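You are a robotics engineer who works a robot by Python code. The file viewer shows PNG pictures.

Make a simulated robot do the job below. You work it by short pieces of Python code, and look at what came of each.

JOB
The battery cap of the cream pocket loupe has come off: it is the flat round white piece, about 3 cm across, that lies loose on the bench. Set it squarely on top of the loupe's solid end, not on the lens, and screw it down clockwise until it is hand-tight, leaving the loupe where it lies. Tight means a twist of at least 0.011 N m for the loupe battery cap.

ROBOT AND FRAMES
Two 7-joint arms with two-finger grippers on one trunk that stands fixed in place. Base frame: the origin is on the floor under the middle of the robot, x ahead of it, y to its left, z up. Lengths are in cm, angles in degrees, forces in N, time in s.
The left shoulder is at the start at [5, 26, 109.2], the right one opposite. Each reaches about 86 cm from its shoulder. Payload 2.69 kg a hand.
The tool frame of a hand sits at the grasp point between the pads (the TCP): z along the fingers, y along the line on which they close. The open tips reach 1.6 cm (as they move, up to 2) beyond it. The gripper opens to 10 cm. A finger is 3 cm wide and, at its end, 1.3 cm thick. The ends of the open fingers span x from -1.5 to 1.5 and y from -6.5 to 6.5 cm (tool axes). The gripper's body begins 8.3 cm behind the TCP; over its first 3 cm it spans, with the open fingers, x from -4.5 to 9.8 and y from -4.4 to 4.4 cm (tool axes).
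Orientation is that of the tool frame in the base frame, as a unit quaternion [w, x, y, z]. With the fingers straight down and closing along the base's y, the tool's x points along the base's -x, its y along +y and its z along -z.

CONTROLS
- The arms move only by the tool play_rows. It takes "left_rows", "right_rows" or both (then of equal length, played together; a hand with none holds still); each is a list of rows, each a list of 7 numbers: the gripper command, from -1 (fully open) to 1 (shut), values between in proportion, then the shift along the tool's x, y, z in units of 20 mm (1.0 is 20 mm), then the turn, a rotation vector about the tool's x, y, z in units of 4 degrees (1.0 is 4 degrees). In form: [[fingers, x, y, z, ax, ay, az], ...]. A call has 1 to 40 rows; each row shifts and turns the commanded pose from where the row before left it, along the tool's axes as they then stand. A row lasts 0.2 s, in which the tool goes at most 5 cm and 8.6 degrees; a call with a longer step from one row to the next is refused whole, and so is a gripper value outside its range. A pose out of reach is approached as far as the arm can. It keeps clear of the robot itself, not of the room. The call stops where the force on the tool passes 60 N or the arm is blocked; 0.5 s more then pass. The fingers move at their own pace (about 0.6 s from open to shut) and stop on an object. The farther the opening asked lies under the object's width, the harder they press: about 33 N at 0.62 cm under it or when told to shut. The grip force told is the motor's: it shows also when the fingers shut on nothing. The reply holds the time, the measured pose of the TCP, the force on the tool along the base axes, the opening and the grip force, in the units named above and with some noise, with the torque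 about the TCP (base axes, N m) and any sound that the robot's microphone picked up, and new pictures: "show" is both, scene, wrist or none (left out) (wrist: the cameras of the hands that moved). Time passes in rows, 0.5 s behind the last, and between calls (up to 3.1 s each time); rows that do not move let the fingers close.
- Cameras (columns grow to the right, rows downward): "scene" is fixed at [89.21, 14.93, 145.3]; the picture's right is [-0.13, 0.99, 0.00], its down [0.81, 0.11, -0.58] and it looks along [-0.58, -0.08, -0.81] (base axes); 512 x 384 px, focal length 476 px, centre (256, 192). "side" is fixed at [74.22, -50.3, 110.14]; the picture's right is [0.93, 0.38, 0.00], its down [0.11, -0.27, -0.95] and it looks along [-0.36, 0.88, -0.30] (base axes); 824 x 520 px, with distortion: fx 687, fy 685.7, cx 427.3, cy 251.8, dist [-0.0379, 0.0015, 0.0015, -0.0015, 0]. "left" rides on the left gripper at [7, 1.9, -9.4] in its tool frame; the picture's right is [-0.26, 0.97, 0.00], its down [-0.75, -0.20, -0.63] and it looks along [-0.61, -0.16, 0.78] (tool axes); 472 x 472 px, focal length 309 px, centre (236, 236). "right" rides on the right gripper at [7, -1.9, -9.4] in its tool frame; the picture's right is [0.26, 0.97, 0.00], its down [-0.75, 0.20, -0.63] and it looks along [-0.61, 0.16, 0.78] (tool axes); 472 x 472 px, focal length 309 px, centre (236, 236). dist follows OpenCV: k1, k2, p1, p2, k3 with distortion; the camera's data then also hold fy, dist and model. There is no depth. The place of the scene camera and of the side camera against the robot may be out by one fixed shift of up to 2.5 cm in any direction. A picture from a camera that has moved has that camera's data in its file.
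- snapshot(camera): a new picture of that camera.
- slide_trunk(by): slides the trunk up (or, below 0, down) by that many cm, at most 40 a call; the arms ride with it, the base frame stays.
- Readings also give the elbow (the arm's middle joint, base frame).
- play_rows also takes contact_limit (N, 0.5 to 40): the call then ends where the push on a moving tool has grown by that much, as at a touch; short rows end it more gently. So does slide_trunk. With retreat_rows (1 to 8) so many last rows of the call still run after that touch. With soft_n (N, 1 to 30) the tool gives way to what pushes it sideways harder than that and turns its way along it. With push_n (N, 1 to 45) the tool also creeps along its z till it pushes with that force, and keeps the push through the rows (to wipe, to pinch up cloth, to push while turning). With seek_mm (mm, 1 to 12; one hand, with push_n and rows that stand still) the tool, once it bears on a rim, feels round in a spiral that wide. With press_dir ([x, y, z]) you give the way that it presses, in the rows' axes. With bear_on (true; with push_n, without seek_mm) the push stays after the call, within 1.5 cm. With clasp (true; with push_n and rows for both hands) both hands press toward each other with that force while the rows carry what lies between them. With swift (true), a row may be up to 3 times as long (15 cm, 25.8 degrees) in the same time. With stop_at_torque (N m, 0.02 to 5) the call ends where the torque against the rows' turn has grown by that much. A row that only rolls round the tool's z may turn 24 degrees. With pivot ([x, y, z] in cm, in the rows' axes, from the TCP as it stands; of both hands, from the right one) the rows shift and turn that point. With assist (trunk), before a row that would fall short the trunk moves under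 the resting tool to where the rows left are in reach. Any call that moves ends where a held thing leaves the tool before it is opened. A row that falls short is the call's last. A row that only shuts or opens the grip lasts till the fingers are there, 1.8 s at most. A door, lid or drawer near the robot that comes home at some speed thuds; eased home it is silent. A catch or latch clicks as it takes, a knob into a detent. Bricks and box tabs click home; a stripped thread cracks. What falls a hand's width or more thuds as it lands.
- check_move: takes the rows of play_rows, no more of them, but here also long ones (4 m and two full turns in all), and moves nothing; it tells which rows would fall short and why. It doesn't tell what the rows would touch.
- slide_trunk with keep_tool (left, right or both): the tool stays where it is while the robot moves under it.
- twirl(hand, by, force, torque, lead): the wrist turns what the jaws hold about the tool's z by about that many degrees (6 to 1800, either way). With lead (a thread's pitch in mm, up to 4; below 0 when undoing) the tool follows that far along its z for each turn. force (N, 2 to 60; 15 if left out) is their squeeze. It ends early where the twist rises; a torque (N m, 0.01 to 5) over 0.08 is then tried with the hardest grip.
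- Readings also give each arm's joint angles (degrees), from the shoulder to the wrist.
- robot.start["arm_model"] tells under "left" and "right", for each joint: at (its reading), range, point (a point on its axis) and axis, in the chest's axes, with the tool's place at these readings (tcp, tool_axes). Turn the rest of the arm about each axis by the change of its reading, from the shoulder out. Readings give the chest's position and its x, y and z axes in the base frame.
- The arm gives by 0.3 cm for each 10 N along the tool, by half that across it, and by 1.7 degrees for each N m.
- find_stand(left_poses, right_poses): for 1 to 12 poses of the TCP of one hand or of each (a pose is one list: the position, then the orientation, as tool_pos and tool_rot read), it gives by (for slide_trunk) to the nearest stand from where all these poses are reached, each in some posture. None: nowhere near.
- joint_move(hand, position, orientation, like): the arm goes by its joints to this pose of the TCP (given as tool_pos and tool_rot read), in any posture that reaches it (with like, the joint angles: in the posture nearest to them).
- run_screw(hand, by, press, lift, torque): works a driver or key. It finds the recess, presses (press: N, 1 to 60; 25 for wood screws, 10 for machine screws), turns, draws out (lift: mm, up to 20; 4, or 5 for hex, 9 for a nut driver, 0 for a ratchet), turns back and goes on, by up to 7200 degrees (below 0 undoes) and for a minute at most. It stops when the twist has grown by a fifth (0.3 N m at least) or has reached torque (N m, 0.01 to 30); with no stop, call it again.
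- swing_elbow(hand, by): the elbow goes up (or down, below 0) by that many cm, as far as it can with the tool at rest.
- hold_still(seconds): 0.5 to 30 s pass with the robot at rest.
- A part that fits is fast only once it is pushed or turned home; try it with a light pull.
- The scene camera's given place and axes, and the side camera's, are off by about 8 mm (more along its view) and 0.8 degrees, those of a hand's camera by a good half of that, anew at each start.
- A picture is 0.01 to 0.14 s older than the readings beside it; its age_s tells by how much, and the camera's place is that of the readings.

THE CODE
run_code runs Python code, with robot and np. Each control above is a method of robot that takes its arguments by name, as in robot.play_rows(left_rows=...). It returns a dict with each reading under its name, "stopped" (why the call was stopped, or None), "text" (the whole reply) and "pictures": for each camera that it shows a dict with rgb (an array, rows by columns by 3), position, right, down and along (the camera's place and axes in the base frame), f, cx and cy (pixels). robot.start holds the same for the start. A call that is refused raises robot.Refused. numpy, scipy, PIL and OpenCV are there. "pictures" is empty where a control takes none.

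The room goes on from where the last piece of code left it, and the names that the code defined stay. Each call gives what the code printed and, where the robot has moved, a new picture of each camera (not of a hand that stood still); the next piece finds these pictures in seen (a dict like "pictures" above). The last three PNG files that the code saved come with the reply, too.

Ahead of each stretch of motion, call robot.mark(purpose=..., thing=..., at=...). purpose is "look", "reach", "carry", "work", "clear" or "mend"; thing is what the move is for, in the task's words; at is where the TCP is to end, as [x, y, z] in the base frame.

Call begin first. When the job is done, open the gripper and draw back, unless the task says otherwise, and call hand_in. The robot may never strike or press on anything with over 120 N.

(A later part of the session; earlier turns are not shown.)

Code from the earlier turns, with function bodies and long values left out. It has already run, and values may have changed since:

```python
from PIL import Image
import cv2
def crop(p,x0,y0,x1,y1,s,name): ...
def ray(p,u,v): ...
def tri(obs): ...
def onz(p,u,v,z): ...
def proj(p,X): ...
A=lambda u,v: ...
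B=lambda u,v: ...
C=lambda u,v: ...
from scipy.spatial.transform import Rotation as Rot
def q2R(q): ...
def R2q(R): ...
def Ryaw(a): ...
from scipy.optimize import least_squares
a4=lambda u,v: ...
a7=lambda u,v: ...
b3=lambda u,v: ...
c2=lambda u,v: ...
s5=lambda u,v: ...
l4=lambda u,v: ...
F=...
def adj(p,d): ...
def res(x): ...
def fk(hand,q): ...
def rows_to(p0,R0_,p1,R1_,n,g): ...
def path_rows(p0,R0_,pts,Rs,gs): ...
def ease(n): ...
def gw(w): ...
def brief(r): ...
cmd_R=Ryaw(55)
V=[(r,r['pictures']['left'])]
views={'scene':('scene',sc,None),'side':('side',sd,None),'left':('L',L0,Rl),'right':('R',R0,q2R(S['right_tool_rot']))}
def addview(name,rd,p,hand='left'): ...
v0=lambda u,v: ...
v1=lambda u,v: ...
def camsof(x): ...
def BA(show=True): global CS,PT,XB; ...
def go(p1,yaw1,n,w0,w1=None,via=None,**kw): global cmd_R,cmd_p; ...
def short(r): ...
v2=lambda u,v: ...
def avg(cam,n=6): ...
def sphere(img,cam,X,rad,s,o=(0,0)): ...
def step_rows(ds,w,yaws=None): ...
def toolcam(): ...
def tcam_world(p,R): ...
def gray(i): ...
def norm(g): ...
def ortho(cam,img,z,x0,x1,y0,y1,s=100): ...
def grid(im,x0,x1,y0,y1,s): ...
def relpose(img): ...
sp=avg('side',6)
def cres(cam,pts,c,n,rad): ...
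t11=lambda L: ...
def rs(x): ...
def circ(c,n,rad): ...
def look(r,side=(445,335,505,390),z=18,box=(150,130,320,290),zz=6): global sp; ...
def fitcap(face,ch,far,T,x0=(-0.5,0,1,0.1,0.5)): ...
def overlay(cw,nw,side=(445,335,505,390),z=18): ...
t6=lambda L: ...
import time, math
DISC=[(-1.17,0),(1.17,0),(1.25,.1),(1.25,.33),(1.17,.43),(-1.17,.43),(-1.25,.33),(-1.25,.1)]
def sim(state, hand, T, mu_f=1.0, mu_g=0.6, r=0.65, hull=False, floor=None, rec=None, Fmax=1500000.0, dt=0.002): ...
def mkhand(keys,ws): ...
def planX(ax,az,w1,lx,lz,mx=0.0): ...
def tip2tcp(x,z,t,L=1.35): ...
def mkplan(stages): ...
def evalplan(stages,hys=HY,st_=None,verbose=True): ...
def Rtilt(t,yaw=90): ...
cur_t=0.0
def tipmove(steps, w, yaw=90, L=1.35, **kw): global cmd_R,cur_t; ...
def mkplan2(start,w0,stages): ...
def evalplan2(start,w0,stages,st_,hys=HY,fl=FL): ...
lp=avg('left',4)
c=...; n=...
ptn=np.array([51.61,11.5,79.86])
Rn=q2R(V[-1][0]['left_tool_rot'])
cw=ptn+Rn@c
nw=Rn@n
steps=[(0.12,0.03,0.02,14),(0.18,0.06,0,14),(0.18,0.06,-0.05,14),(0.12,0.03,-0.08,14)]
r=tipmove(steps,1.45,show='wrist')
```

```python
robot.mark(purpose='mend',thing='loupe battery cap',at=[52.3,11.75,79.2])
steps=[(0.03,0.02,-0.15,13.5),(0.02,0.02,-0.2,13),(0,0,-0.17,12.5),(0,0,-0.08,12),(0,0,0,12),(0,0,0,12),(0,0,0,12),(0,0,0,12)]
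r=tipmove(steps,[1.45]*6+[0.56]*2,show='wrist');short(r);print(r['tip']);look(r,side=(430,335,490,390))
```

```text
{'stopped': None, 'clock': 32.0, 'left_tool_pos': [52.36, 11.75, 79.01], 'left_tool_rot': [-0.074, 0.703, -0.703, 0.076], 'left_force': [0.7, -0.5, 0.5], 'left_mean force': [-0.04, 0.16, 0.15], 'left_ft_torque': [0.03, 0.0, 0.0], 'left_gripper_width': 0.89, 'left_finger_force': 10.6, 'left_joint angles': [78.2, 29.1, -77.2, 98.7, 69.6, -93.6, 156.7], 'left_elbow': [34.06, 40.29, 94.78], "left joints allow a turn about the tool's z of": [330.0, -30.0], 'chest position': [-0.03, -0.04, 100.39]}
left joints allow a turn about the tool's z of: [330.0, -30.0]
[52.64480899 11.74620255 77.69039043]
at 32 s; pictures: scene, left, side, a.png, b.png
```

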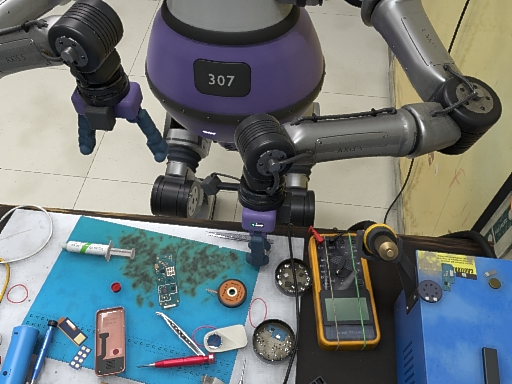

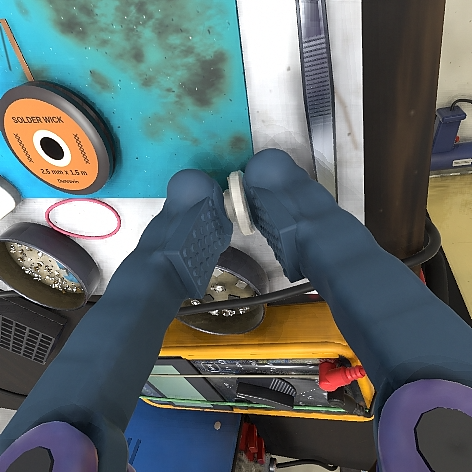

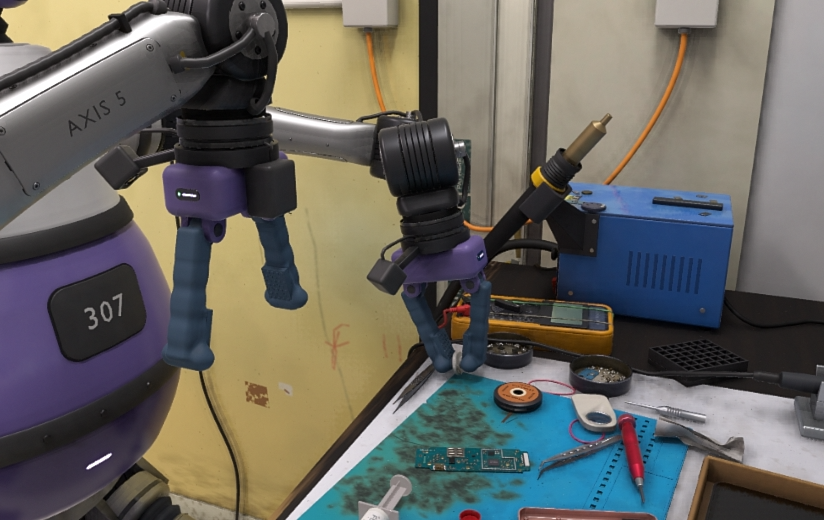

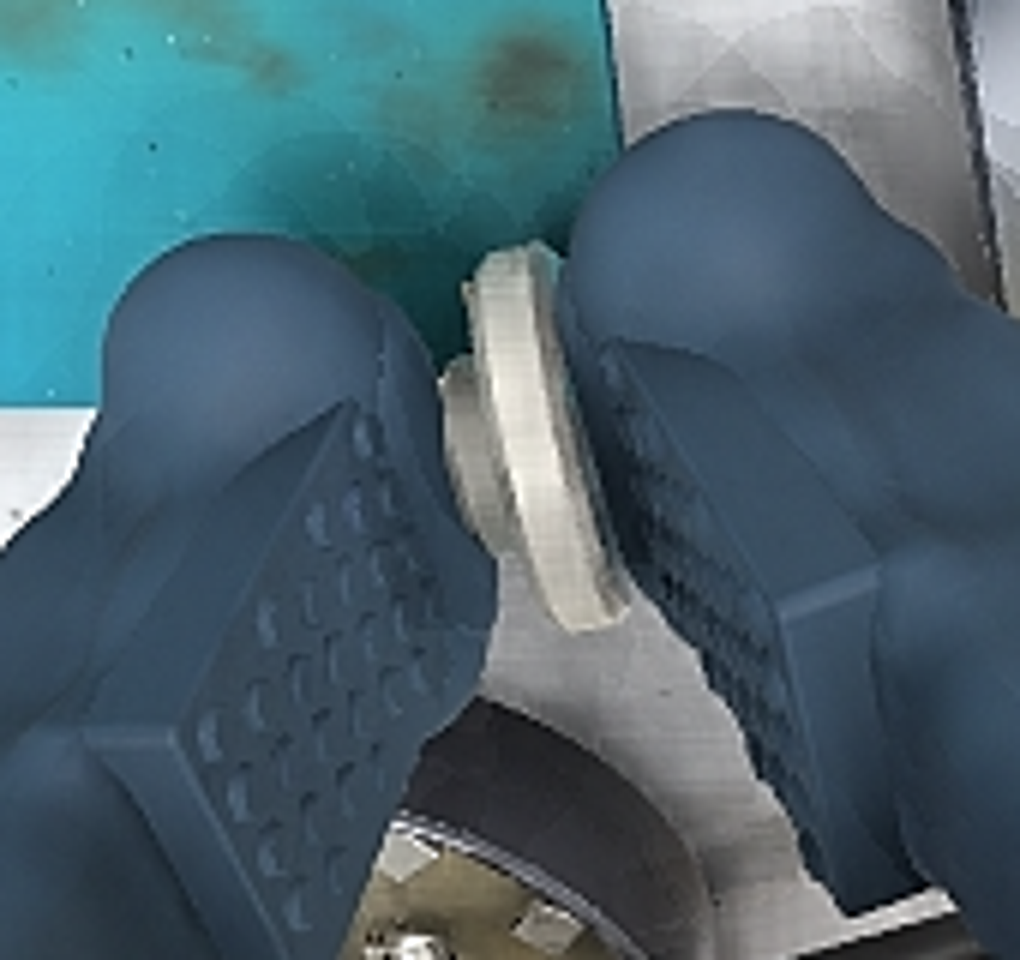

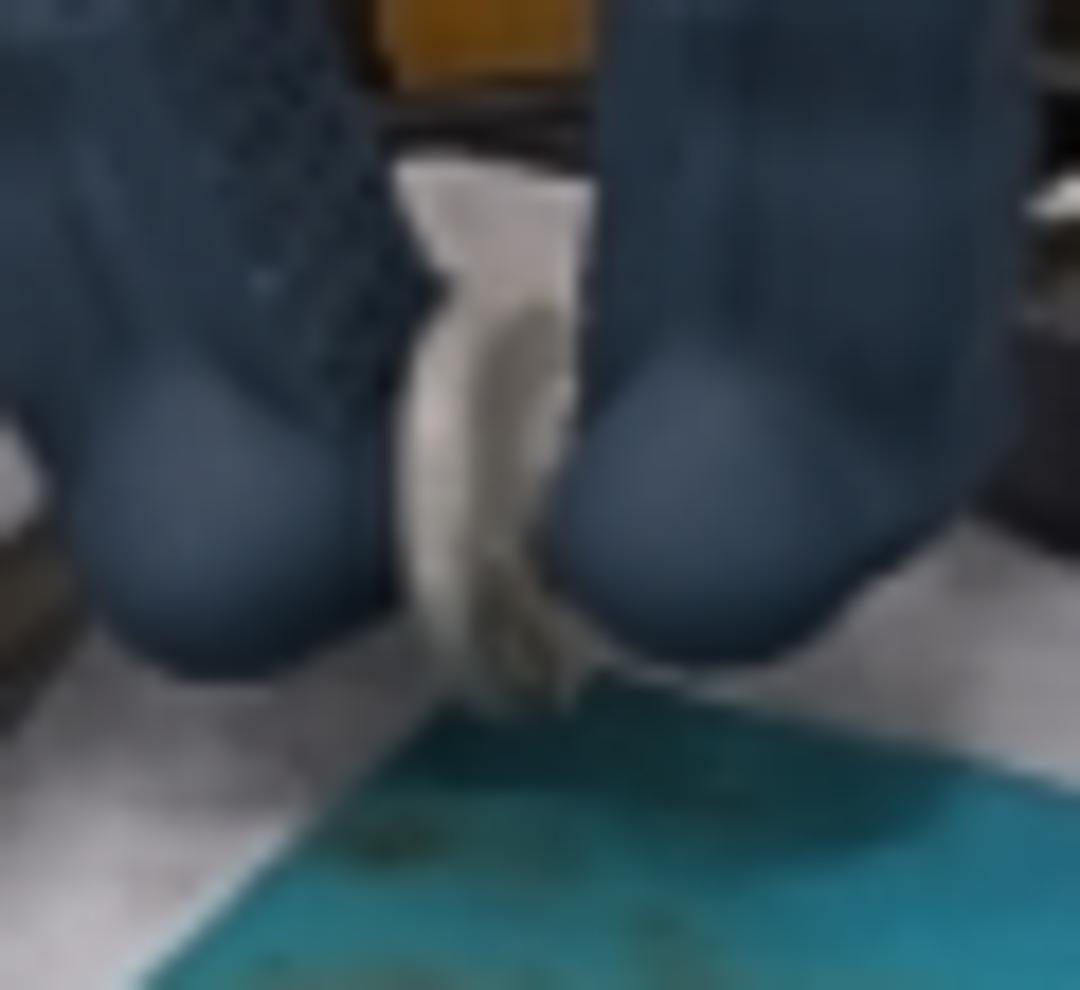

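```python
tipc=np.array([52.62,11.75,77.8]);cur_yaw=90.0
def tipgo(p1,t1,yaw1,n,w,via=None,L=1.35,dry=False,**kw):
    global tipc,cur_t,cur_yaw,cmd_R
    p1=np.array(p1,float);pm=(tipc+p1)/2 if via is None else np.array(via,float)
    R_=Rtilt(cur_t,cur_yaw);pts=[];Rs=[]
    for s in ease(n):
        Rk=Rtilt(cur_t+(t1-cur_t)*s,cur_yaw+(yaw1-cur_yaw)*s);Rs.append(Rk)
        pts.append((1-s)**2*tipc+2*s*(1-s)*pm+s*s*p1-Rk[:,2]*L)
    ws=w if isinstance(w,list) else [w]*n
    rows=path_rows(tipc-R_[:,2]*L,R_,pts,Rs,[gw(q) for q in ws])
    if dry: return robot.check_move(left_rows=rows)['text']
    r=robot.play_rows(left_rows=rows,**kw)
    tipc=p1;cur_t=t1;cur_yaw=yaw1;cmd_R=Rs[-1]
    r['tip']=np.array(r['left_tool_pos'])+q2R(r['left_tool_rot'])[:,2]*L
    return r
print(tipgo([66.5,10,78.6],35,108,12,0.56,via=[55,12,88],dry=True))
print(tipgo([62.5,11.3,82.3],20,100,10,0.56,via=[52.6,11.75,83.5],dry=True))
robot.mark(purpose='carry',thing='loupe battery cap',at=[65.8,9.8,79.7])
r=tipgo([62.5,11.3,82.3],20,100,10,0.56,via=[52.6,11.75,83.5],show='wrist');short(r);print(r['tip'])
lp=avg('left',3);V.append((r,lp));i_a=len(V)-1
crop(lp,60,0,360,260,4,'a.png')
```

```text
every row is in reach
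every row is in reach
{'stopped': None, 'clock': 34.5, 'left_tool_pos': [61.88, 11.22, 83.87], 'left_tool_rot': [-0.131, 0.753, -0.635, 0.112], 'left_force': [0.3, 0.5, -0.1], 'left_ft_torque': [0.0, 0.0, 0.04], 'left_gripper_width': 0.89, 'left_finger_force': 10.0, 'left_joint angles': [83.4, 20.4, -76.2, 79.4, 63.5, -92.0, 155.5], 'left_elbow': [36.49, 35.81, 97.81], "left joints allow a turn about the tool's z of": [330.0, -60.0], 'chest position': [-0.01, -0.16, 100.82]}
left joints allow a turn about the tool's z of: [330.0, -60.0]
[62.33233429 11.29431663 82.60020839]
at 34 s; pictures: scene, left, side, a.png
```

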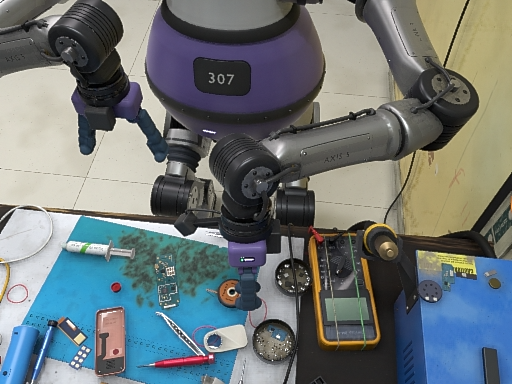

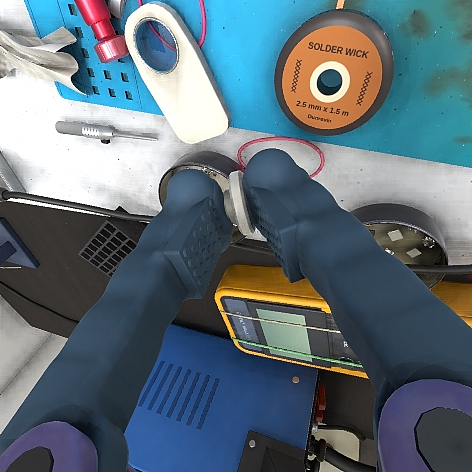

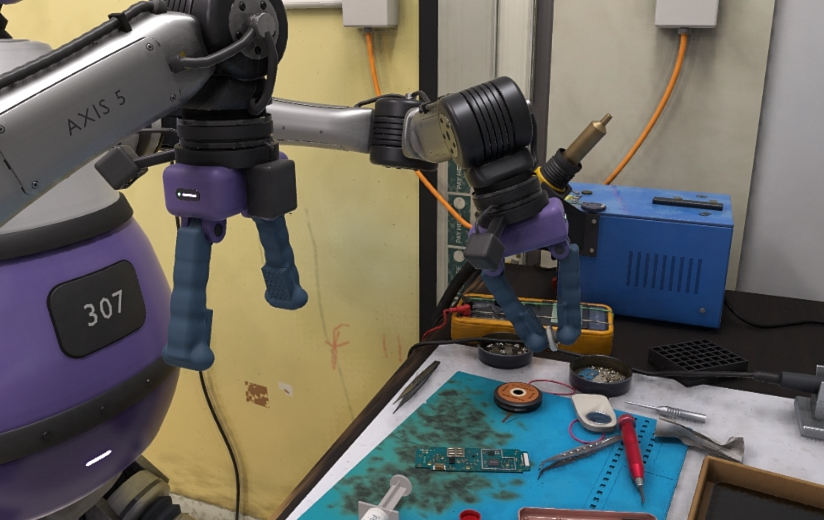

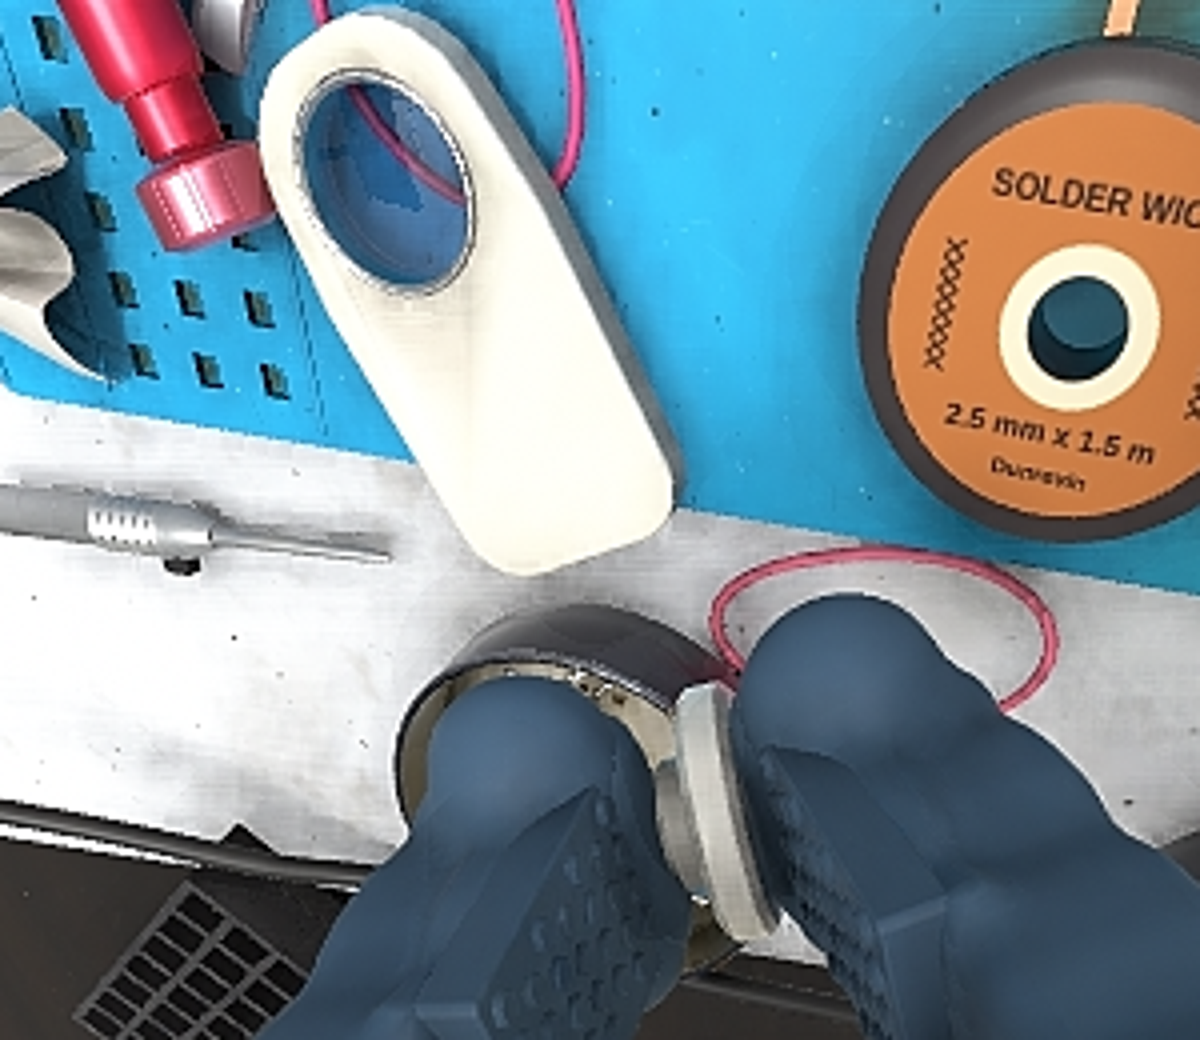

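```python
addview('va',*V[i_a])
va=lambda u,v:('va',60+u/4,v/4)
for n,o in dict(spool=[va(1078,328)],lens=[va(385,182)],probe=[va(389,556)]).items(): F[n].extend(o)
views.pop('v3',None)
for k in ('c1','c2'): F.pop(k,None)
BA()
scn=avg('scene',8);sdn=avg('side',8)
bx=(62.5,70.5,4,14)
ims=[grid(ortho(CS[k],im,77.35,*bx,s=65),*bx,65) for k,im in(('va',lp['rgb']),('scene',scn['rgb']),('side',sdn['rgb']),('v0',V[0][1]['rgb']))]
Image.fromarray(np.vstack([np.hstack(ims[:2]),np.hstack(ims[2:])])).save('a.png')
```

```text
39.92060949139817 [-0.48  0.93  0.6 ]
[[ 0.44  0.16  1.28 -0.08 -0.26 -0.26]
 [-0.66 -0.04 -0.6   0.01 -0.5  -0.58]
 [-0.79 -0.25  0.53  0.33  0.4  -0.15]
 [ 0.12  0.09 -0.17 -0.26 -0.04 -0.04]]
matNL [ 48.35 -20.06  76.64] [0.15 0.18 0.27] [('scene', 0.6), ('right', 0.3)]
matNR [52.12 12.35 76.54] [0.08 0.08 0.16] [('scene', 0.3), ('side', 0.2), ('left', 0.5), ('v0', 0.9), ('v1', 0.5)]
red [60.93 -9.93 77.41] [0.13 0.12 0.18] [('scene', 0.4), ('right', 1.7), ('side', 0.3)]
notch [51.34  5.15 76.41] [0.15 0.12 0.17] [('scene', 0.5), ('right', 1.4), ('side', 1.5)]
sim [57.03 -2.17 76.87] [0.1  0.11 0.16] [('scene', 0.4), ('right', 0.2), ('side', 0.2)]
lens [67.5   6.91 77.49] [0.1  0.08 0.18] [('scene', 0.9), ('side', 0.4), ('right', 0.7), ('v0', 0.8), ('v1', 0.2), ('va', 0.5)]
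matFR [75.61  9.61 76.58] [0.17 0.09 0.2 ] [('right', 0.6), ('left', 0.2), ('v0', 0.4), ('v1', 0.2)]
tweez [49.32 13.9  76.42] [0.08 0.09 0.16] [('scene', 0.5), ('right', 0.5), ('side', 0.4), ('left', 1.0), ('v0', 0.3), ('v1', 0.3)]
sdtip [72.39 -3.33 76.97] [0.14 0.12 0.2 ] [('scene', 0.4), ('right', 1.2), ('side', 0.3)]
probe [69.35 11.81 76.9 ] [0.1  0.09 0.19] [('scene', 0.3), ('side', 0.2), ('right', 1.2), ('left', 0.8), ('va', 0.3)]
wick [59.29  4.18 76.73] [0.09 0.08 0.17] [('scene', 0.2), ('side', 0.1), ('right', 0.5), ('left', 0.3), ('v0', 0.5), ('v1', 0.1), ('v2', 0.2)]
conn [62.77 -0.93 76.87] [0.11 0.1  0.17] [('scene', 0.3), ('right', 0.0), ('side', 0.2), ('left', 0.1)]
boss [53.92 11.39 77.41] [0.08 0.08 0.16] [('scene', 0.5), ('side', 0.6), ('left', 1.2), ('v0', 0.2), ('v1', 0.2), ('v2', 0.6)]
spool [59.61  8.35 77.71] [0.08 0.08 0.17] [('scene', 0.2), ('side', 0.2), ('v0', 0.5), ('v1', 0.4), ('v2', 0.1), ('va', 0.2)]
tin2 [66.46 15.68 78.  ] [0.1  0.13 0.21] [('scene', 0.0), ('side', 0.0)]
reddot [70.59 -7.16 76.8 ] [0.15 0.13 0.22] [('scene', 0.3), ('right', 0.3)]
spot1 [56.79  6.68 76.63] [0.08 0.08 0.17] [('v0', 0.5), ('v1', 0.5), ('scene', 0.2), ('side', 0.2), ('v2', 0.1)]
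spot2 [52.28  9.81 76.62] [0.08 0.08 0.16] [('v0', 0.4), ('v1', 0.6), ('scene', 0.3), ('left', 0.1), ('v2', 0.2)]
tagA [54.55 10.53 77.02] [0.08 0.08 0.19] [('v2', 0.2), ('v1', 0.3), ('v0', 0.4)]
tagB [53.35 10.51 77.15] [0.08 0.08 0.18] [('v2', 0.1), ('v1', 0.1), ('v0', 0.2)]
chip [55.39 16.53 76.9 ] [0.08 0.1  0.19] [('v2', 0.1), ('v1', 0.1), ('v0', 0.1)]
at 34 s; pictures: a.png
```

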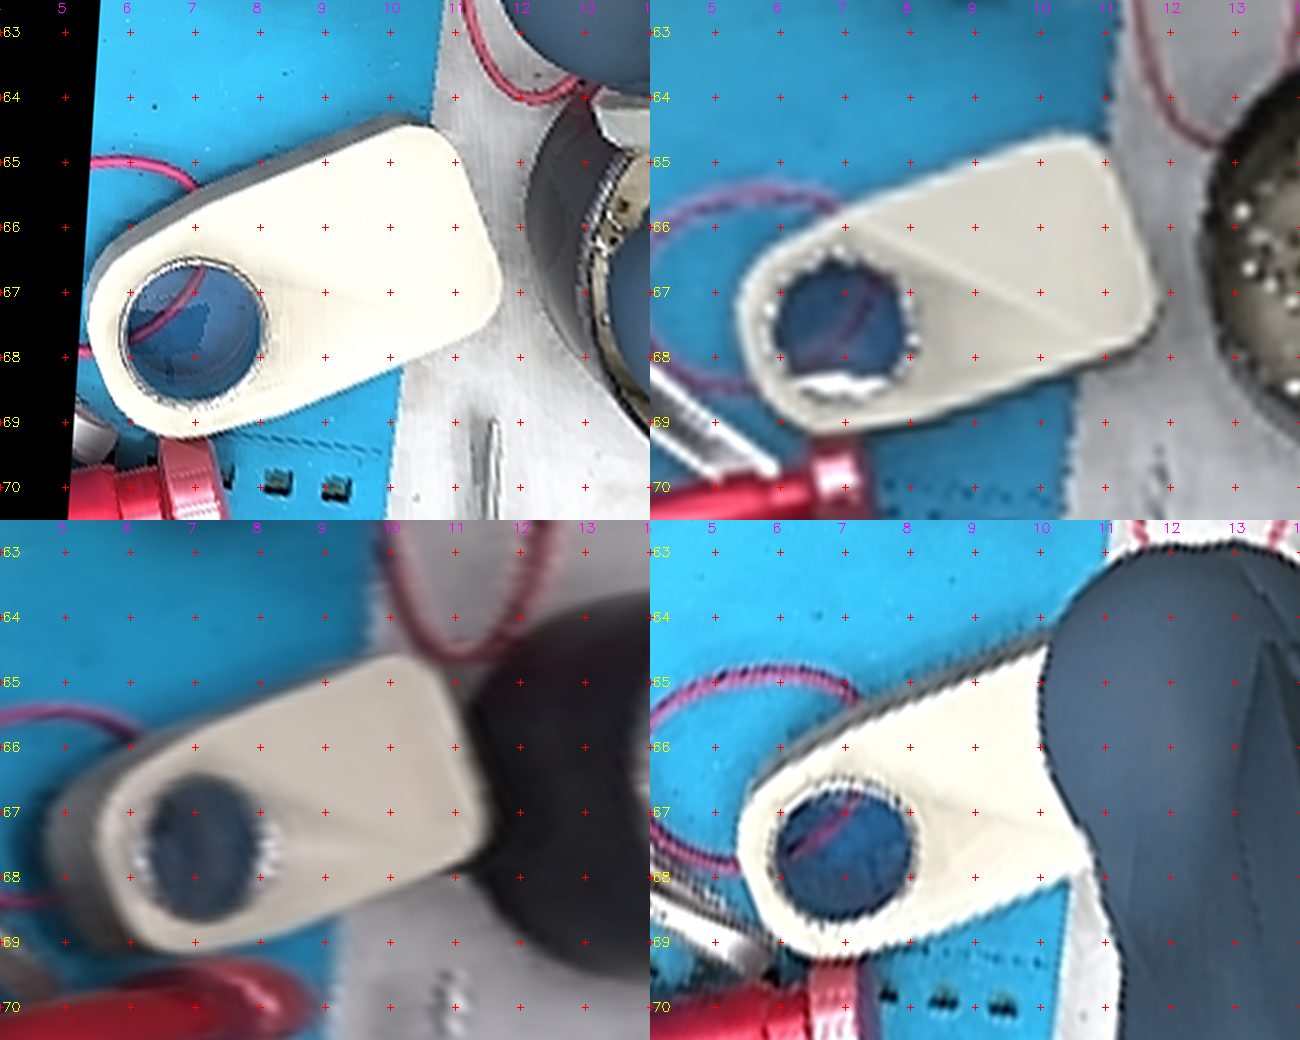

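```python
crop(lp,205,160,275,245,12,'a.png');crop(sdn,520,305,590,365,16,'b.png')
```

```text
at 34 s; pictures: a.png, b.png
```

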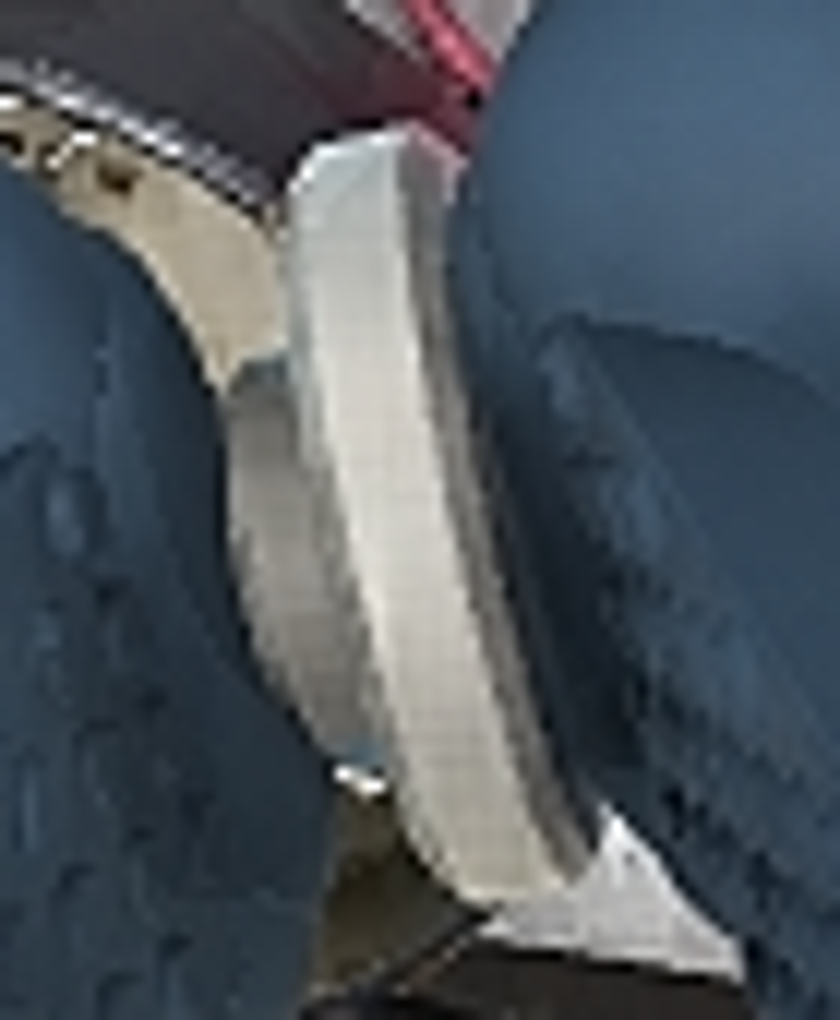

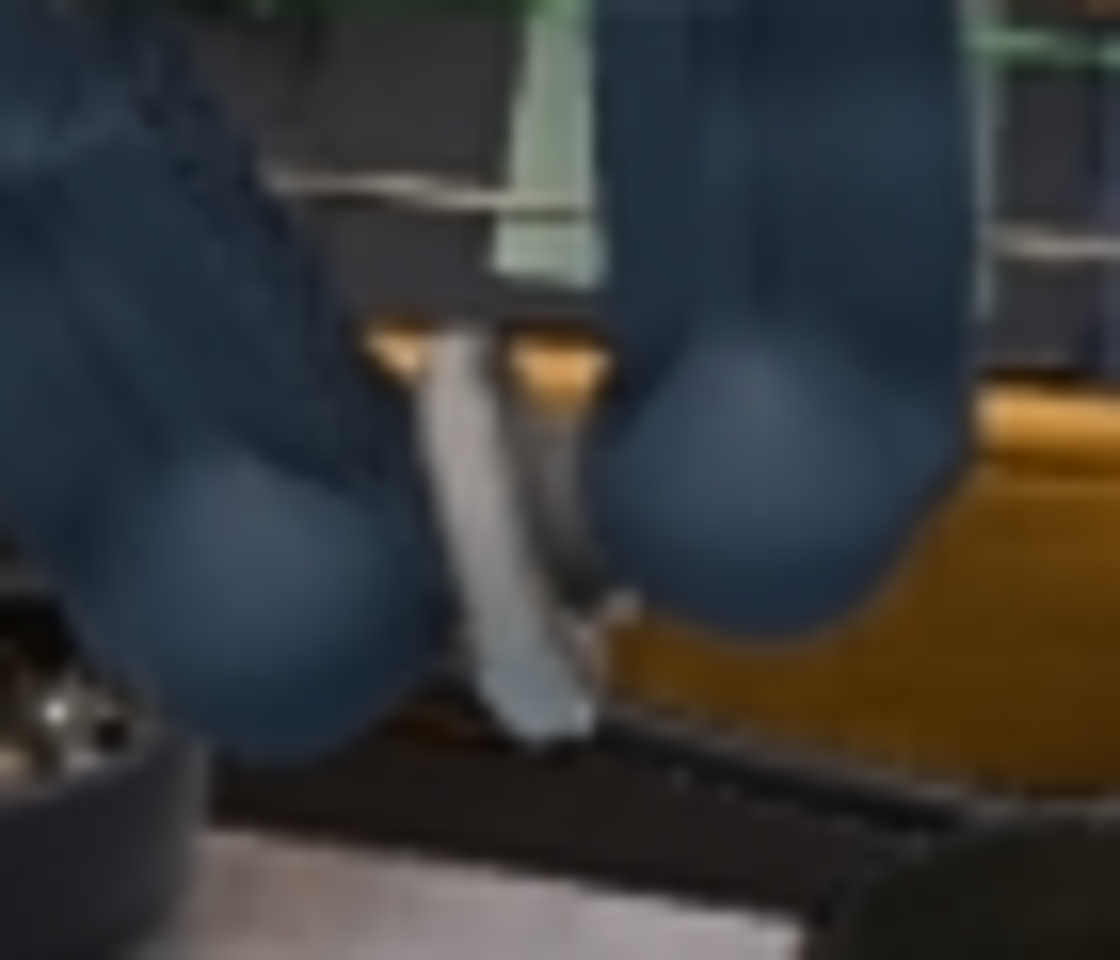

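```python
rd=V[i_a][0];pa=np.array(rd['left_tool_pos']);Ra=q2R(rd['left_tool_rot'])
hv=[k for k,v in views.items() if v[2] is not None];dv=XB[27+6*hv.index('va'):33+6*hv.index('va')];print('pose corr',dv.round(2))
TC,_=toolcam()
cam=tcam_world(pa,Ra)
X,e=tri([(cam,205+443/12,160+515/12),(CS['side'],520+505/16,305+537/16)]);print(X,e,'tool',(Ra.T@(X-pa)).round(2))
# side-view check of the finger spheres
im=cv2.resize(sdn['rgb'][305:365,520:590],None,fx=16,fy=16,interpolation=cv2.INTER_CUBIC)
for sy in(-1,1):
    sphere(im,CS['side'],pa+Ra@[0.85,sy*(0.445+1.02),0.8],0.94,16,(520,305))
    sphere(im,CS['side'],pa+Ra@[0.0,sy*(0.445+0.65),1.15],0.65,16,(520,305))
Image.fromarray(im).save('b.png')
# lay-down model: x from the seat centre (across the loupe), z from its top
FLo=[(-1.72,1.72,0.0),(-30,30,-0.68)]
def laystart(tilt,footx,rel=6,along=1.33):
    th_=math.radians(90+tilt-rel);a=th_+math.pi
    # cap long axis from foot to top, leaning to -x
    ux,uz=math.cos(th_),math.sin(th_);bx_,bz_=uz,-ux   # b: from plain face to boss
    fx,fz=footx,0.0
    cx,cz_=fx+1.2*ux+0.27*bx_,fz+1.2*uz+0.27*bz_
    lo=min(cz_+p*uz+(q-0.27)*bz_ for p,q in DISC);cz_+=0.03-lo
    tipx,tipz=cx+0.13*bx_+(along-1.25)*ux,cz_+0.13*bz_+(along-1.25)*uz
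    return (cx,cz_,a),(tipx,tipz,tilt)
HY2=((1,.6,.65,False),(1,.4,.75,True),(1.5,.5,.65,True),(.6,.4,.65,False),(1.2,.8,.7,False))
for tilt in(25,32):
  s0,k0=laystart(tilt,1.15);print(tilt,np.round(s0,2),np.round(k0,2))
  x0,z0,_=k0
  for stg in([(x0,z0,tilt,1.3),(x0-.7,z0+.1,tilt,None),(x0-1.4,z0+.1,tilt,None),(x0-2.1,z0+.4,tilt,None)],
             [(x0,z0,tilt,1.6),(x0-.5,z0+.3,tilt,None),(x0-1.0,z0+.6,tilt,None),(x0-1.5,z0+1.2,tilt,None)],
             [(x0,z0+.0,tilt,5.0),(x0,z0+1,tilt,None)]):
    print(np.round([q[:3] for q in stg],2).tolist(),stg[0][3]);evalplan2(k0,0.85,stg,s0,HY2,FLo)
```

```text
pose corr [-0.03  0.02 -0.01  0.03  0.02  0.03]
[62.08 11.29 82.54] [0.09, 0.09] tool [-0.04  0.26  1.32]
25 [1.01 1.27 5.04] [ 1.11  1.39 25.  ]
[[1.11, 1.39, 25.0], [0.41, 1.49, 25.0], [-0.29, 1.49, 25.0], [-0.99, 1.79, 25.0]] 1.3
(1, 0.6, 0.65, False) [(0.81, 1.18, 119), (0.52, 1.03, 134), (0.25, 0.82, 150), (-0.03, 0.27, 180)] 1.3 0.0
(1, 0.4, 0.75, True) [(0.81, 1.18, 119), (0.53, 1.04, 133), (0.25, 0.8, 151), (0.06, 0.27, 180)] 1.3 0.0
(1.5, 0.5, 0.65, True) [(0.81, 1.18, 119), (0.52, 1.03, 134), (0.25, 0.82, 150), (-0.01, 0.27, 180)] 1.3 0.0
(0.6, 0.4, 0.65, False) [(0.81, 1.18, 119), (0.52, 1.03, 134), (0.25, 0.82, 150), (0.11, 0.27, 180)] 1.3 0.0
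(1.2, 0.8, 0.7, False) [(0.81, 1.18, 119), (0.53, 1.04, 133), (0.25, 0.81, 150), (-0.04, 0.27, 180)] 1.3 0.0
[[1.11, 1.39, 25.0], [0.61, 1.69, 25.0], [0.11, 1.99, 25.0], [-0.39, 2.59, 25.0]] 1.6
(1, 0.6, 0.65, False) [(0.69, 1.13, 124), (0.58, 1.07, 130), (0.44, 0.98, 138), (-0.06, 0.27, 180)] 1.6 0.0
(1, 0.4, 0.75, True) [(0.71, 1.13, 124), (0.59, 1.07, 130), (0.42, 0.97, 139), (0.09, 0.27, 180)] 1.6 0.0
(1.5, 0.5, 0.65, True) [(0.69, 1.13, 124), (0.58, 1.07, 130), (0.44, 0.98, 138), (-0.0, 0.27, 180)] 1.6 0.0
(0.6, 0.4, 0.65, False) [(0.69, 1.13, 124), (0.58, 1.07, 130), (0.44, 0.98, 138), (0.11, 0.27, 180)] 1.6 0.0
(1.2, 0.8, 0.7, False) [(0.7, 1.13, 124), (0.59, 1.07, 130), (0.43, 0.97, 139), (-0.05, 0.27, 180)] 1.6 0.0
[[1.11, 1.39, 25.0], [1.11, 2.39, 25.0]] 5.0
(1, 0.6, 0.65, False) [(0.02, 0.47, 170), (0.13, 0.67, 159)] 5.0 0.0
(1, 0.4, 0.75, True) [(0.03, 0.47, 170), (0.08, 0.27, 180)] 5.0 0.0
(1.5, 0.5, 0.65, True) [(0.02, 0.47, 170), (0.13, 0.67, 159)] 5.0 0.0
(0.6, 0.4, 0.65, False) [(0.03, 0.46, 170), (0.18, 0.27, 180)] 5.0 0.0
(1.2, 0.8, 0.7, False) [(0.02, 0.47, 170), (0.07, 0.56, 165)] 5.0 0.0
32 [0.87 1.23 5.17] [ 0.95  1.36 32.  ]
[[0.95, 1.36, 32.0], [0.25, 1.46, 32.0], [-0.45, 1.46, 32.0], [-1.15, 1.76, 32.0]] 1.3
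(1, 0.6, 0.65, False) [(0.67, 1.11, 126), (0.42, 0.97, 139), (0.18, 0.73, 155), (-0.03, 0.27, 180)] 1.3 0.0
(1, 0.4, 0.75, True) [(0.68, 1.11, 126), (0.44, 0.97, 139), (0.18, 0.72, 156), (0.05, 0.27, 180)] 1.3 0.0
(1.5, 0.5, 0.65, True) [(0.67, 1.11, 126), (0.42, 0.97, 139), (0.18, 0.74, 155), (-0.02, 0.27, 180)] 1.3 0.0
(0.6, 0.4, 0.65, False) [(0.67, 1.11, 126), (0.42, 0.97, 139), (0.19, 0.72, 156), (0.13, 0.27, 180)] 1.3 0.0
(1.2, 0.8, 0.7, False) [(0.67, 1.11, 126), (0.43, 0.97, 139), (0.18, 0.73, 156), (-0.04, 0.27, 180)] 1.3 0.0
[[0.95, 1.36, 32.0], [0.45, 1.66, 32.0], [-0.05, 1.96, 32.0], [-0.55, 2.56, 32.0]] 1.6
(1, 0.6, 0.65, False) [(0.56, 1.06, 131), (0.48, 1.01, 136), (0.37, 0.93, 142), (-0.04, 0.27, 180)] 1.6 0.0
(1, 0.4, 0.75, True) [(0.58, 1.06, 131), (0.49, 1.01, 136), (0.36, 0.91, 143), (0.09, 0.27, 180)] 1.6 0.0
(1.5, 0.5, 0.65, True) [(0.56, 1.06, 131), (0.48, 1.01, 136), (0.37, 0.93, 142), (0.01, 0.27, 180)] 1.6 0.0
(0.6, 0.4, 0.65, False) [(0.56, 1.06, 131), (0.48, 1.01, 136), (0.37, 0.93, 142), (0.12, 0.27, 180)] 1.6 0.0
(1.2, 0.8, 0.7, False) [(0.57, 1.06, 131), (0.49, 1.01, 136), (0.37, 0.92, 143), (-0.05, 0.27, 180)] 1.6 0.0
[[0.95, 1.36, 32.0], [0.95, 2.36, 32.0]] 5.0
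(1, 0.6, 0.65, False) [(-0.02, 0.33, 177), (0.12, 0.65, 160)] 5.0 0.0
(1, 0.4, 0.75, True) [(-0.02, 0.32, 177), (0.11, 0.63, 162)] 5.0 0.0
(1.5, 0.5, 0.65, True) [(-0.02, 0.33, 177), (0.12, 0.65, 160)] 5.0 0.0
(0.6, 0.4, 0.65, False) [(-0.02, 0.32, 177), (0.18, 0.27, 180)] 5.0 0.0
(1.2, 0.8, 0.7, False) [(-0.02, 0.33, 177), (0.12, 0.64, 161)] 5.0 0.0
at 34 s; pictures: b.png
```

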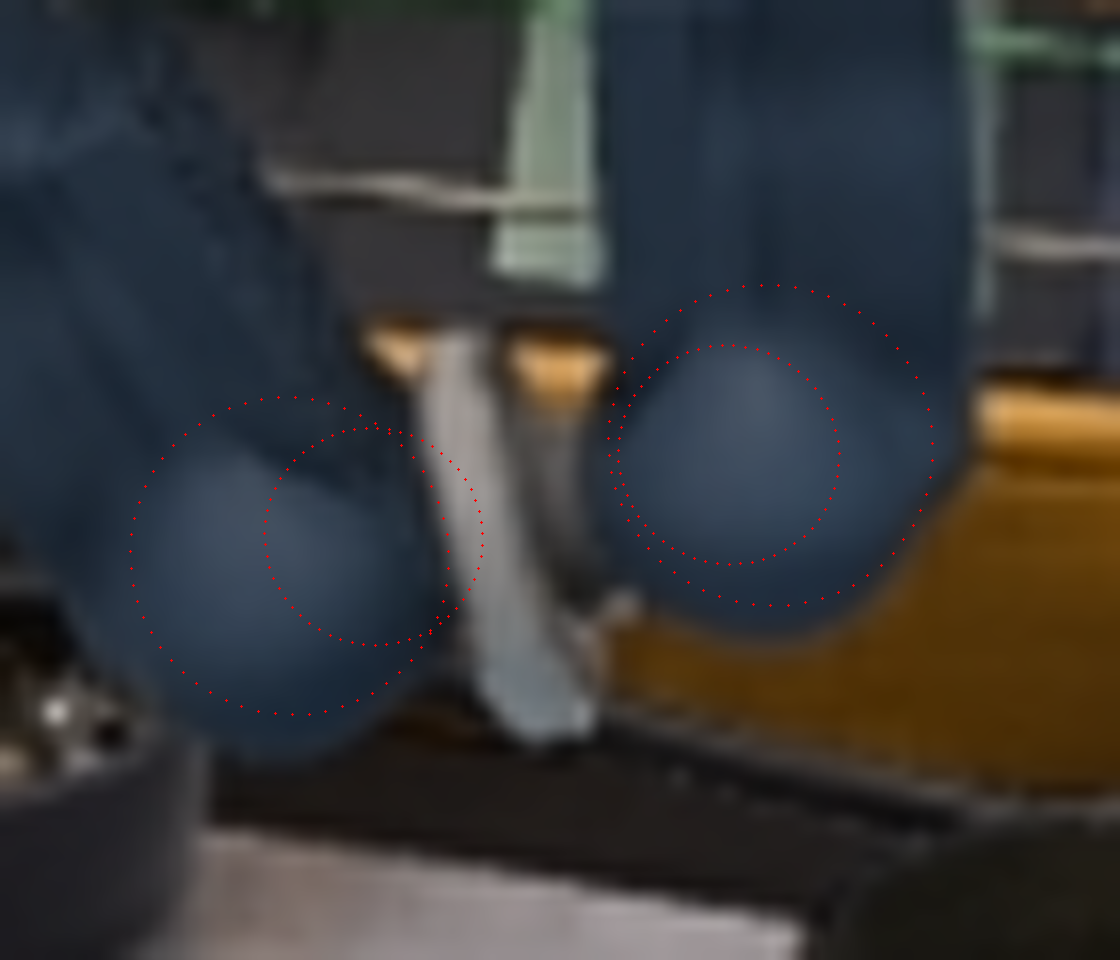

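```python
seat=np.array([66.45,9.82,77.28]);ex=np.array([0.933,0.36,0]);eu=np.array([-0.36,0.933,0])
tgt=seat+1.11*ex+[0,0,1.27+0.8]
print(tgt,tipgo(tgt,25,111,8,0.56,via=[67,10.4,82.3],dry=True))
r=tipgo(tgt,25,111,8,0.56,via=[67,10.4,82.3],show='wrist');short(r);print(r['tip'])
def look2(r,box=(130,60,340,270),zz=5,side=(555,355,635,440),z=12):
    global lp,sp
    lp=avg('left',3);V.append((r,lp));crop(lp,*box,zz,'a.png')
    sp=avg('side',5);crop(sp,*side,z,'b.png')
look2(r)
```

```text
[67.48563 10.2196  79.35   ] every row is in reach
{'stopped': None, 'clock': 36.6, 'left_tool_pos': [66.95, 9.89, 80.57], 'left_tool_rot': [-0.178, 0.804, -0.554, 0.125], 'left_force': [-0.3, -0.7, -0.4], 'left_ft_torque': [-0.01, 0.0, 0.01], 'left_gripper_width': 0.89, 'left_finger_force': 10.3, 'left_joint angles': [81.5, 11.8, -79.1, 64.7, 54.6, -86.7, 162.3], 'left_elbow': [37.2, 30.69, 96.98], "left joints allow a turn about the tool's z of": [340.0, -10.0], 'chest position': [0.04, 0.11, 101.37]}
left joints allow a turn about the tool's z of: [340.0, -10.0]
[67.48725802 10.08929965 79.34765247]
at 37 s; pictures: scene, left, side, a.png, b.png
```

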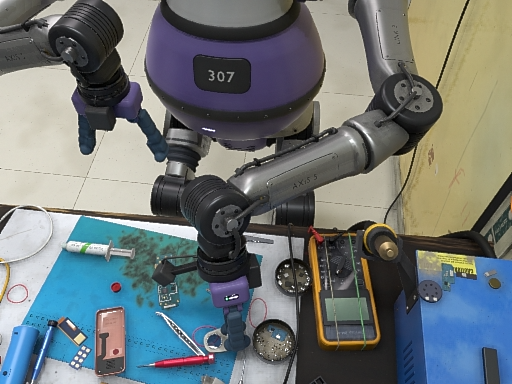

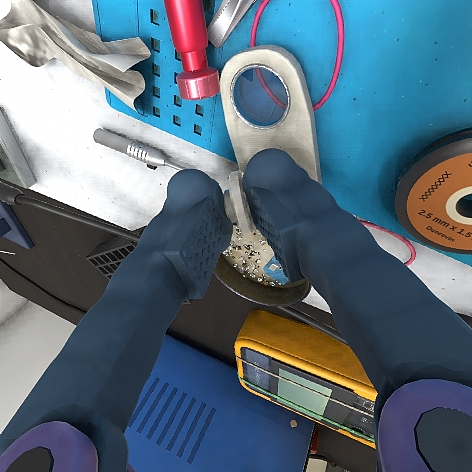

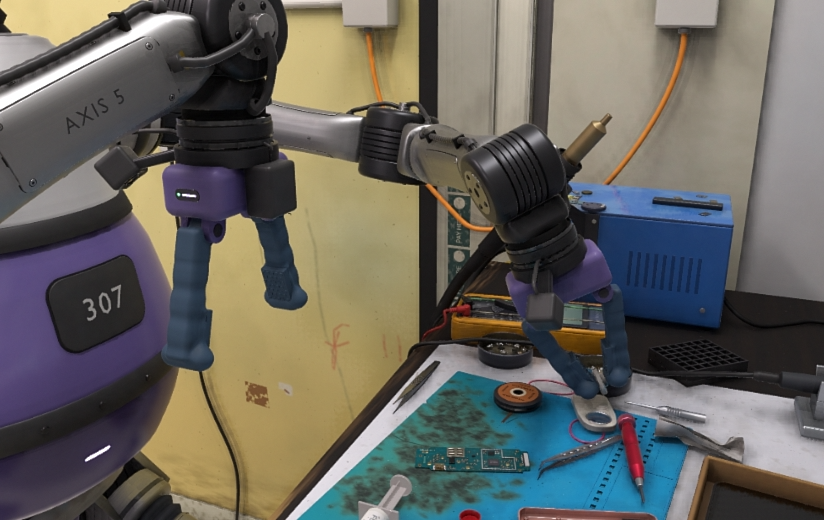

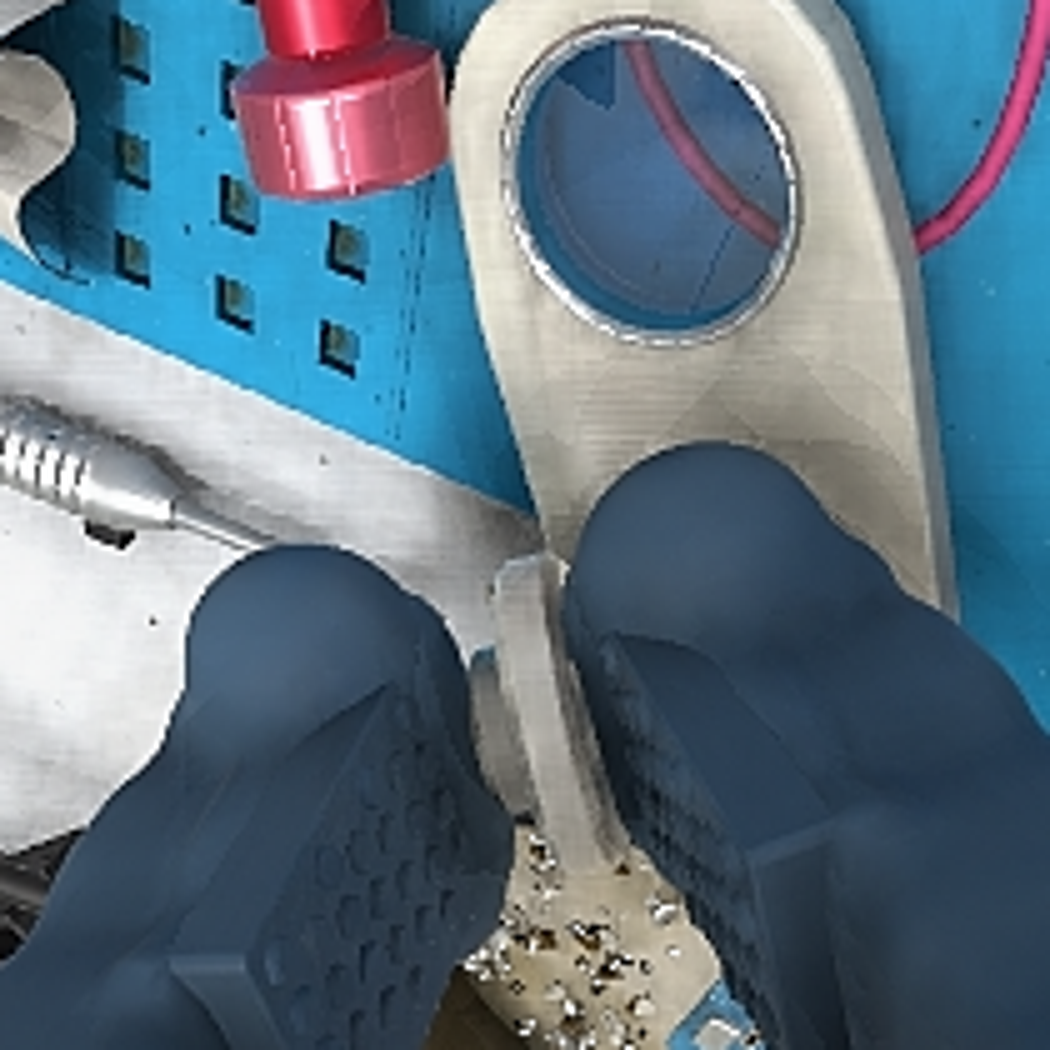

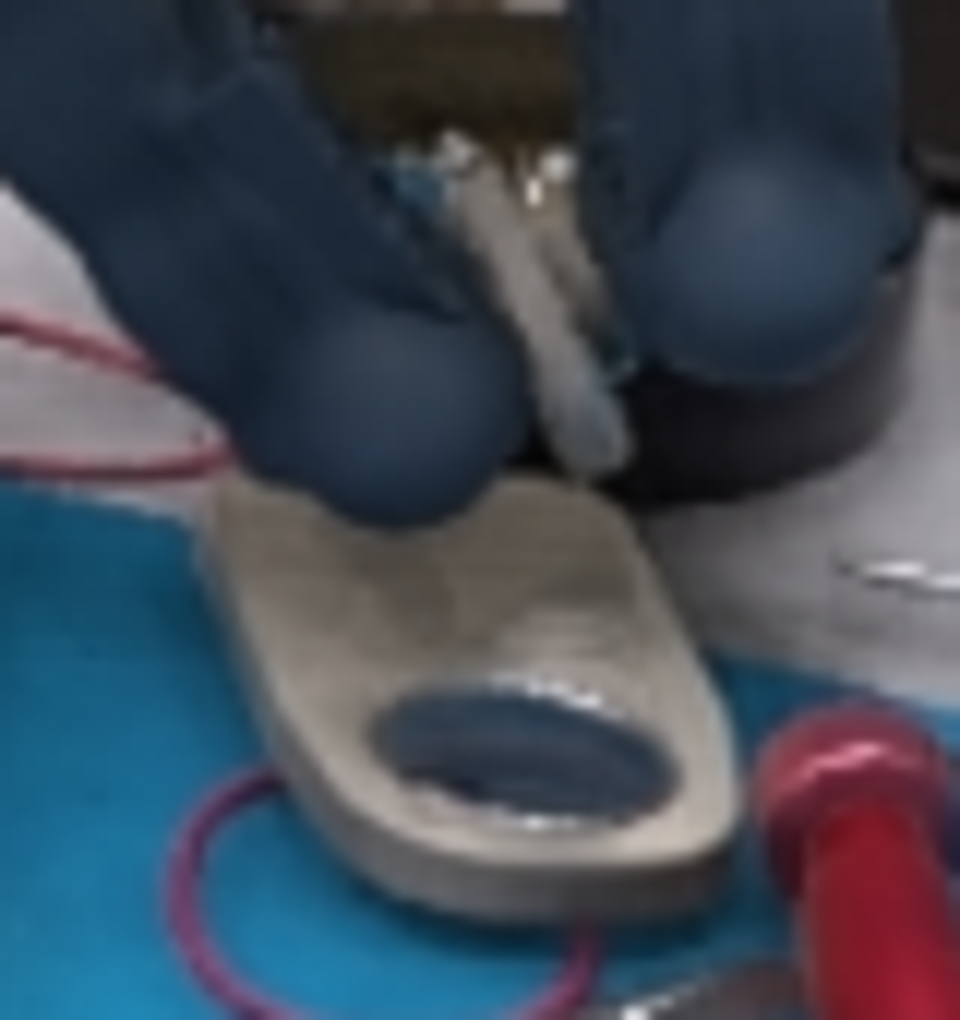

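```python
def curcam(r): return tcam_world(np.array(r['left_tool_pos']),q2R(r['left_tool_rot']))
cam=curcam(r)
print('lens',onz(cam,130+652/5,60+183/5,77.45),PT['lens'])
for nm,uv in(('far edge',(530,500)),('far edge',(480,320)),('near edge',(935,600)),('near edge',(912,350))):
    X=onz(cam,130+uv[0]/5,60+uv[1]/5,77.3);print(nm,round((X-seat)@ex,2),round((X-seat)@eu,2))
pa=np.array(r['left_tool_pos']);Ra=q2R(r['left_tool_rot'])
X,e=tri([(cam,130+560/5,60+712/5),(CS['side'],555+537/12,355+320/12)]);print(X,e,'tool',(Ra.T@(X-pa)).round(2),'rel',round((X-seat)@ex,2),round((X-seat)@eu,2),round(X[2]-seat[2],2))
def onplane(cam,u,v,p0,n):
    o,d=ray(cam,u,v);return o+d*((p0-o)@n)/(d@n)
for nm,uv in(('foot plain',(562,458)),('foot low',(597,474)),('top plain',(445,195))):
    Y=onplane(CS['side'],555+uv[0]/12,355+uv[1]/12,X,eu);print(nm,round((Y-seat)@ex,2),round(Y[2]-seat[2],2))
for uv in((222,520),(255,610),(625,545),(665,630)):
    Y=onz(CS['side'],555+uv[0]/12,355+uv[1]/12,77.28);print('edge',round((Y-seat)@ex,2),round((Y-seat)@eu,2))
```

```text
lens [67.7450425   6.72972987 77.45      ] [67.50191844  6.90568394 77.48887707]
far edge 1.9 -0.85
far edge 1.89 -2.45
near edge -1.52 0.15
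near edge -1.57 -1.92
[67.12  9.67 79.7 ] [0.06, 0.06] tool [0.26 0.3  0.82] rel 0.57 -0.38 2.42
foot plain 0.83 1.19
foot low 1.11 1.05
top plain -0.28 3.46
edge -1.54 0.71
edge -1.55 -0.69
edge 1.6 0.37
edge 1.61 -0.94
at 37 s; pictures: none, as the robot has not moved
```

```python
cva=CS['va']
pairs=[((259,307),(348,248),76.55),((274,381),(339,347),76.55),((190,298),(238,202),76.55),((209,370),(235,301),76.55),((145,361),(133,258),76.55),((123,289),(133,160),76.55),((103,210),(131,48),76.55),
((234,637),(153,621),76.38),((296,471),(323,460),76.38),((655,112),(977,122),76.57),((385,182),(652,183),77.45)]
LM=[onz(cva,60+a[0]/4,a[1]/4,z) for a,b,z in pairs]
def pnp(r,Xs,uvs,sr=0.25):
    p=np.array(r['left_tool_pos']);R=q2R(r['left_tool_rot'])
    def rs(x):
        c=tcam_world(p+x[:3],Rot.from_rotvec(np.radians(x[3:])).as_matrix()@R)
        return np.concatenate([(proj(c,X)-uv)/0.5 for X,uv in zip(Xs,uvs)]+[x[3:]/sr,x[:3]/0.3])
    s=least_squares(rs,np.zeros(6),loss='soft_l1');print('corr',s.x.round(2),'res px',(np.abs(s.fun[:-6]).max()*.5).round(2))
    return p+s.x[:3],Rot.from_rotvec(np.radians(s.x[3:])).as_matrix()@R
pp,RR=pnp(r,LM,[np.array([130+b[0]/5,60+b[1]/5]) for a,b,z in pairs])
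tp=pp+RR[:,2]*1.35;print('tip rel',(tp-seat)@ex,(tp-seat)@eu,tp[2]-seat[2])
X,e=tri([(tcam_world(pp,RR),130+560/5,60+712/5),(CS['side'],555+537/12,355+320/12)]);print(X,e,'tool',(RR.T@(X-pp)).round(2),'rel',round((X-seat)@ex,2),round((X-seat)@eu,2),round(X[2]-seat[2],2))
im=cv2.resize(sp['rgb'][355:440,555:635],None,fx=12,fy=12,interpolation=cv2.INTER_CUBIC)
for sy in(-1,1): sphere(im,CS['side'],pp+RR@[0.85,sy*(0.445+1.02),0.8],0.94,12,(555,355))
Image.fromarray(im).save('b.png')
```

```text
corr [-0.29  0.06  0.27 -0.25  0.34 -0.45] res px 26.21
tip rel 0.8108914442378472 0.02790293675238037 2.33157727636474
[67.05 10.26 79.39] [0.04, 0.04] tool [-0.17  0.18  1.51] rel 0.72 0.19 2.11
at 37 s; pictures: b.png
```

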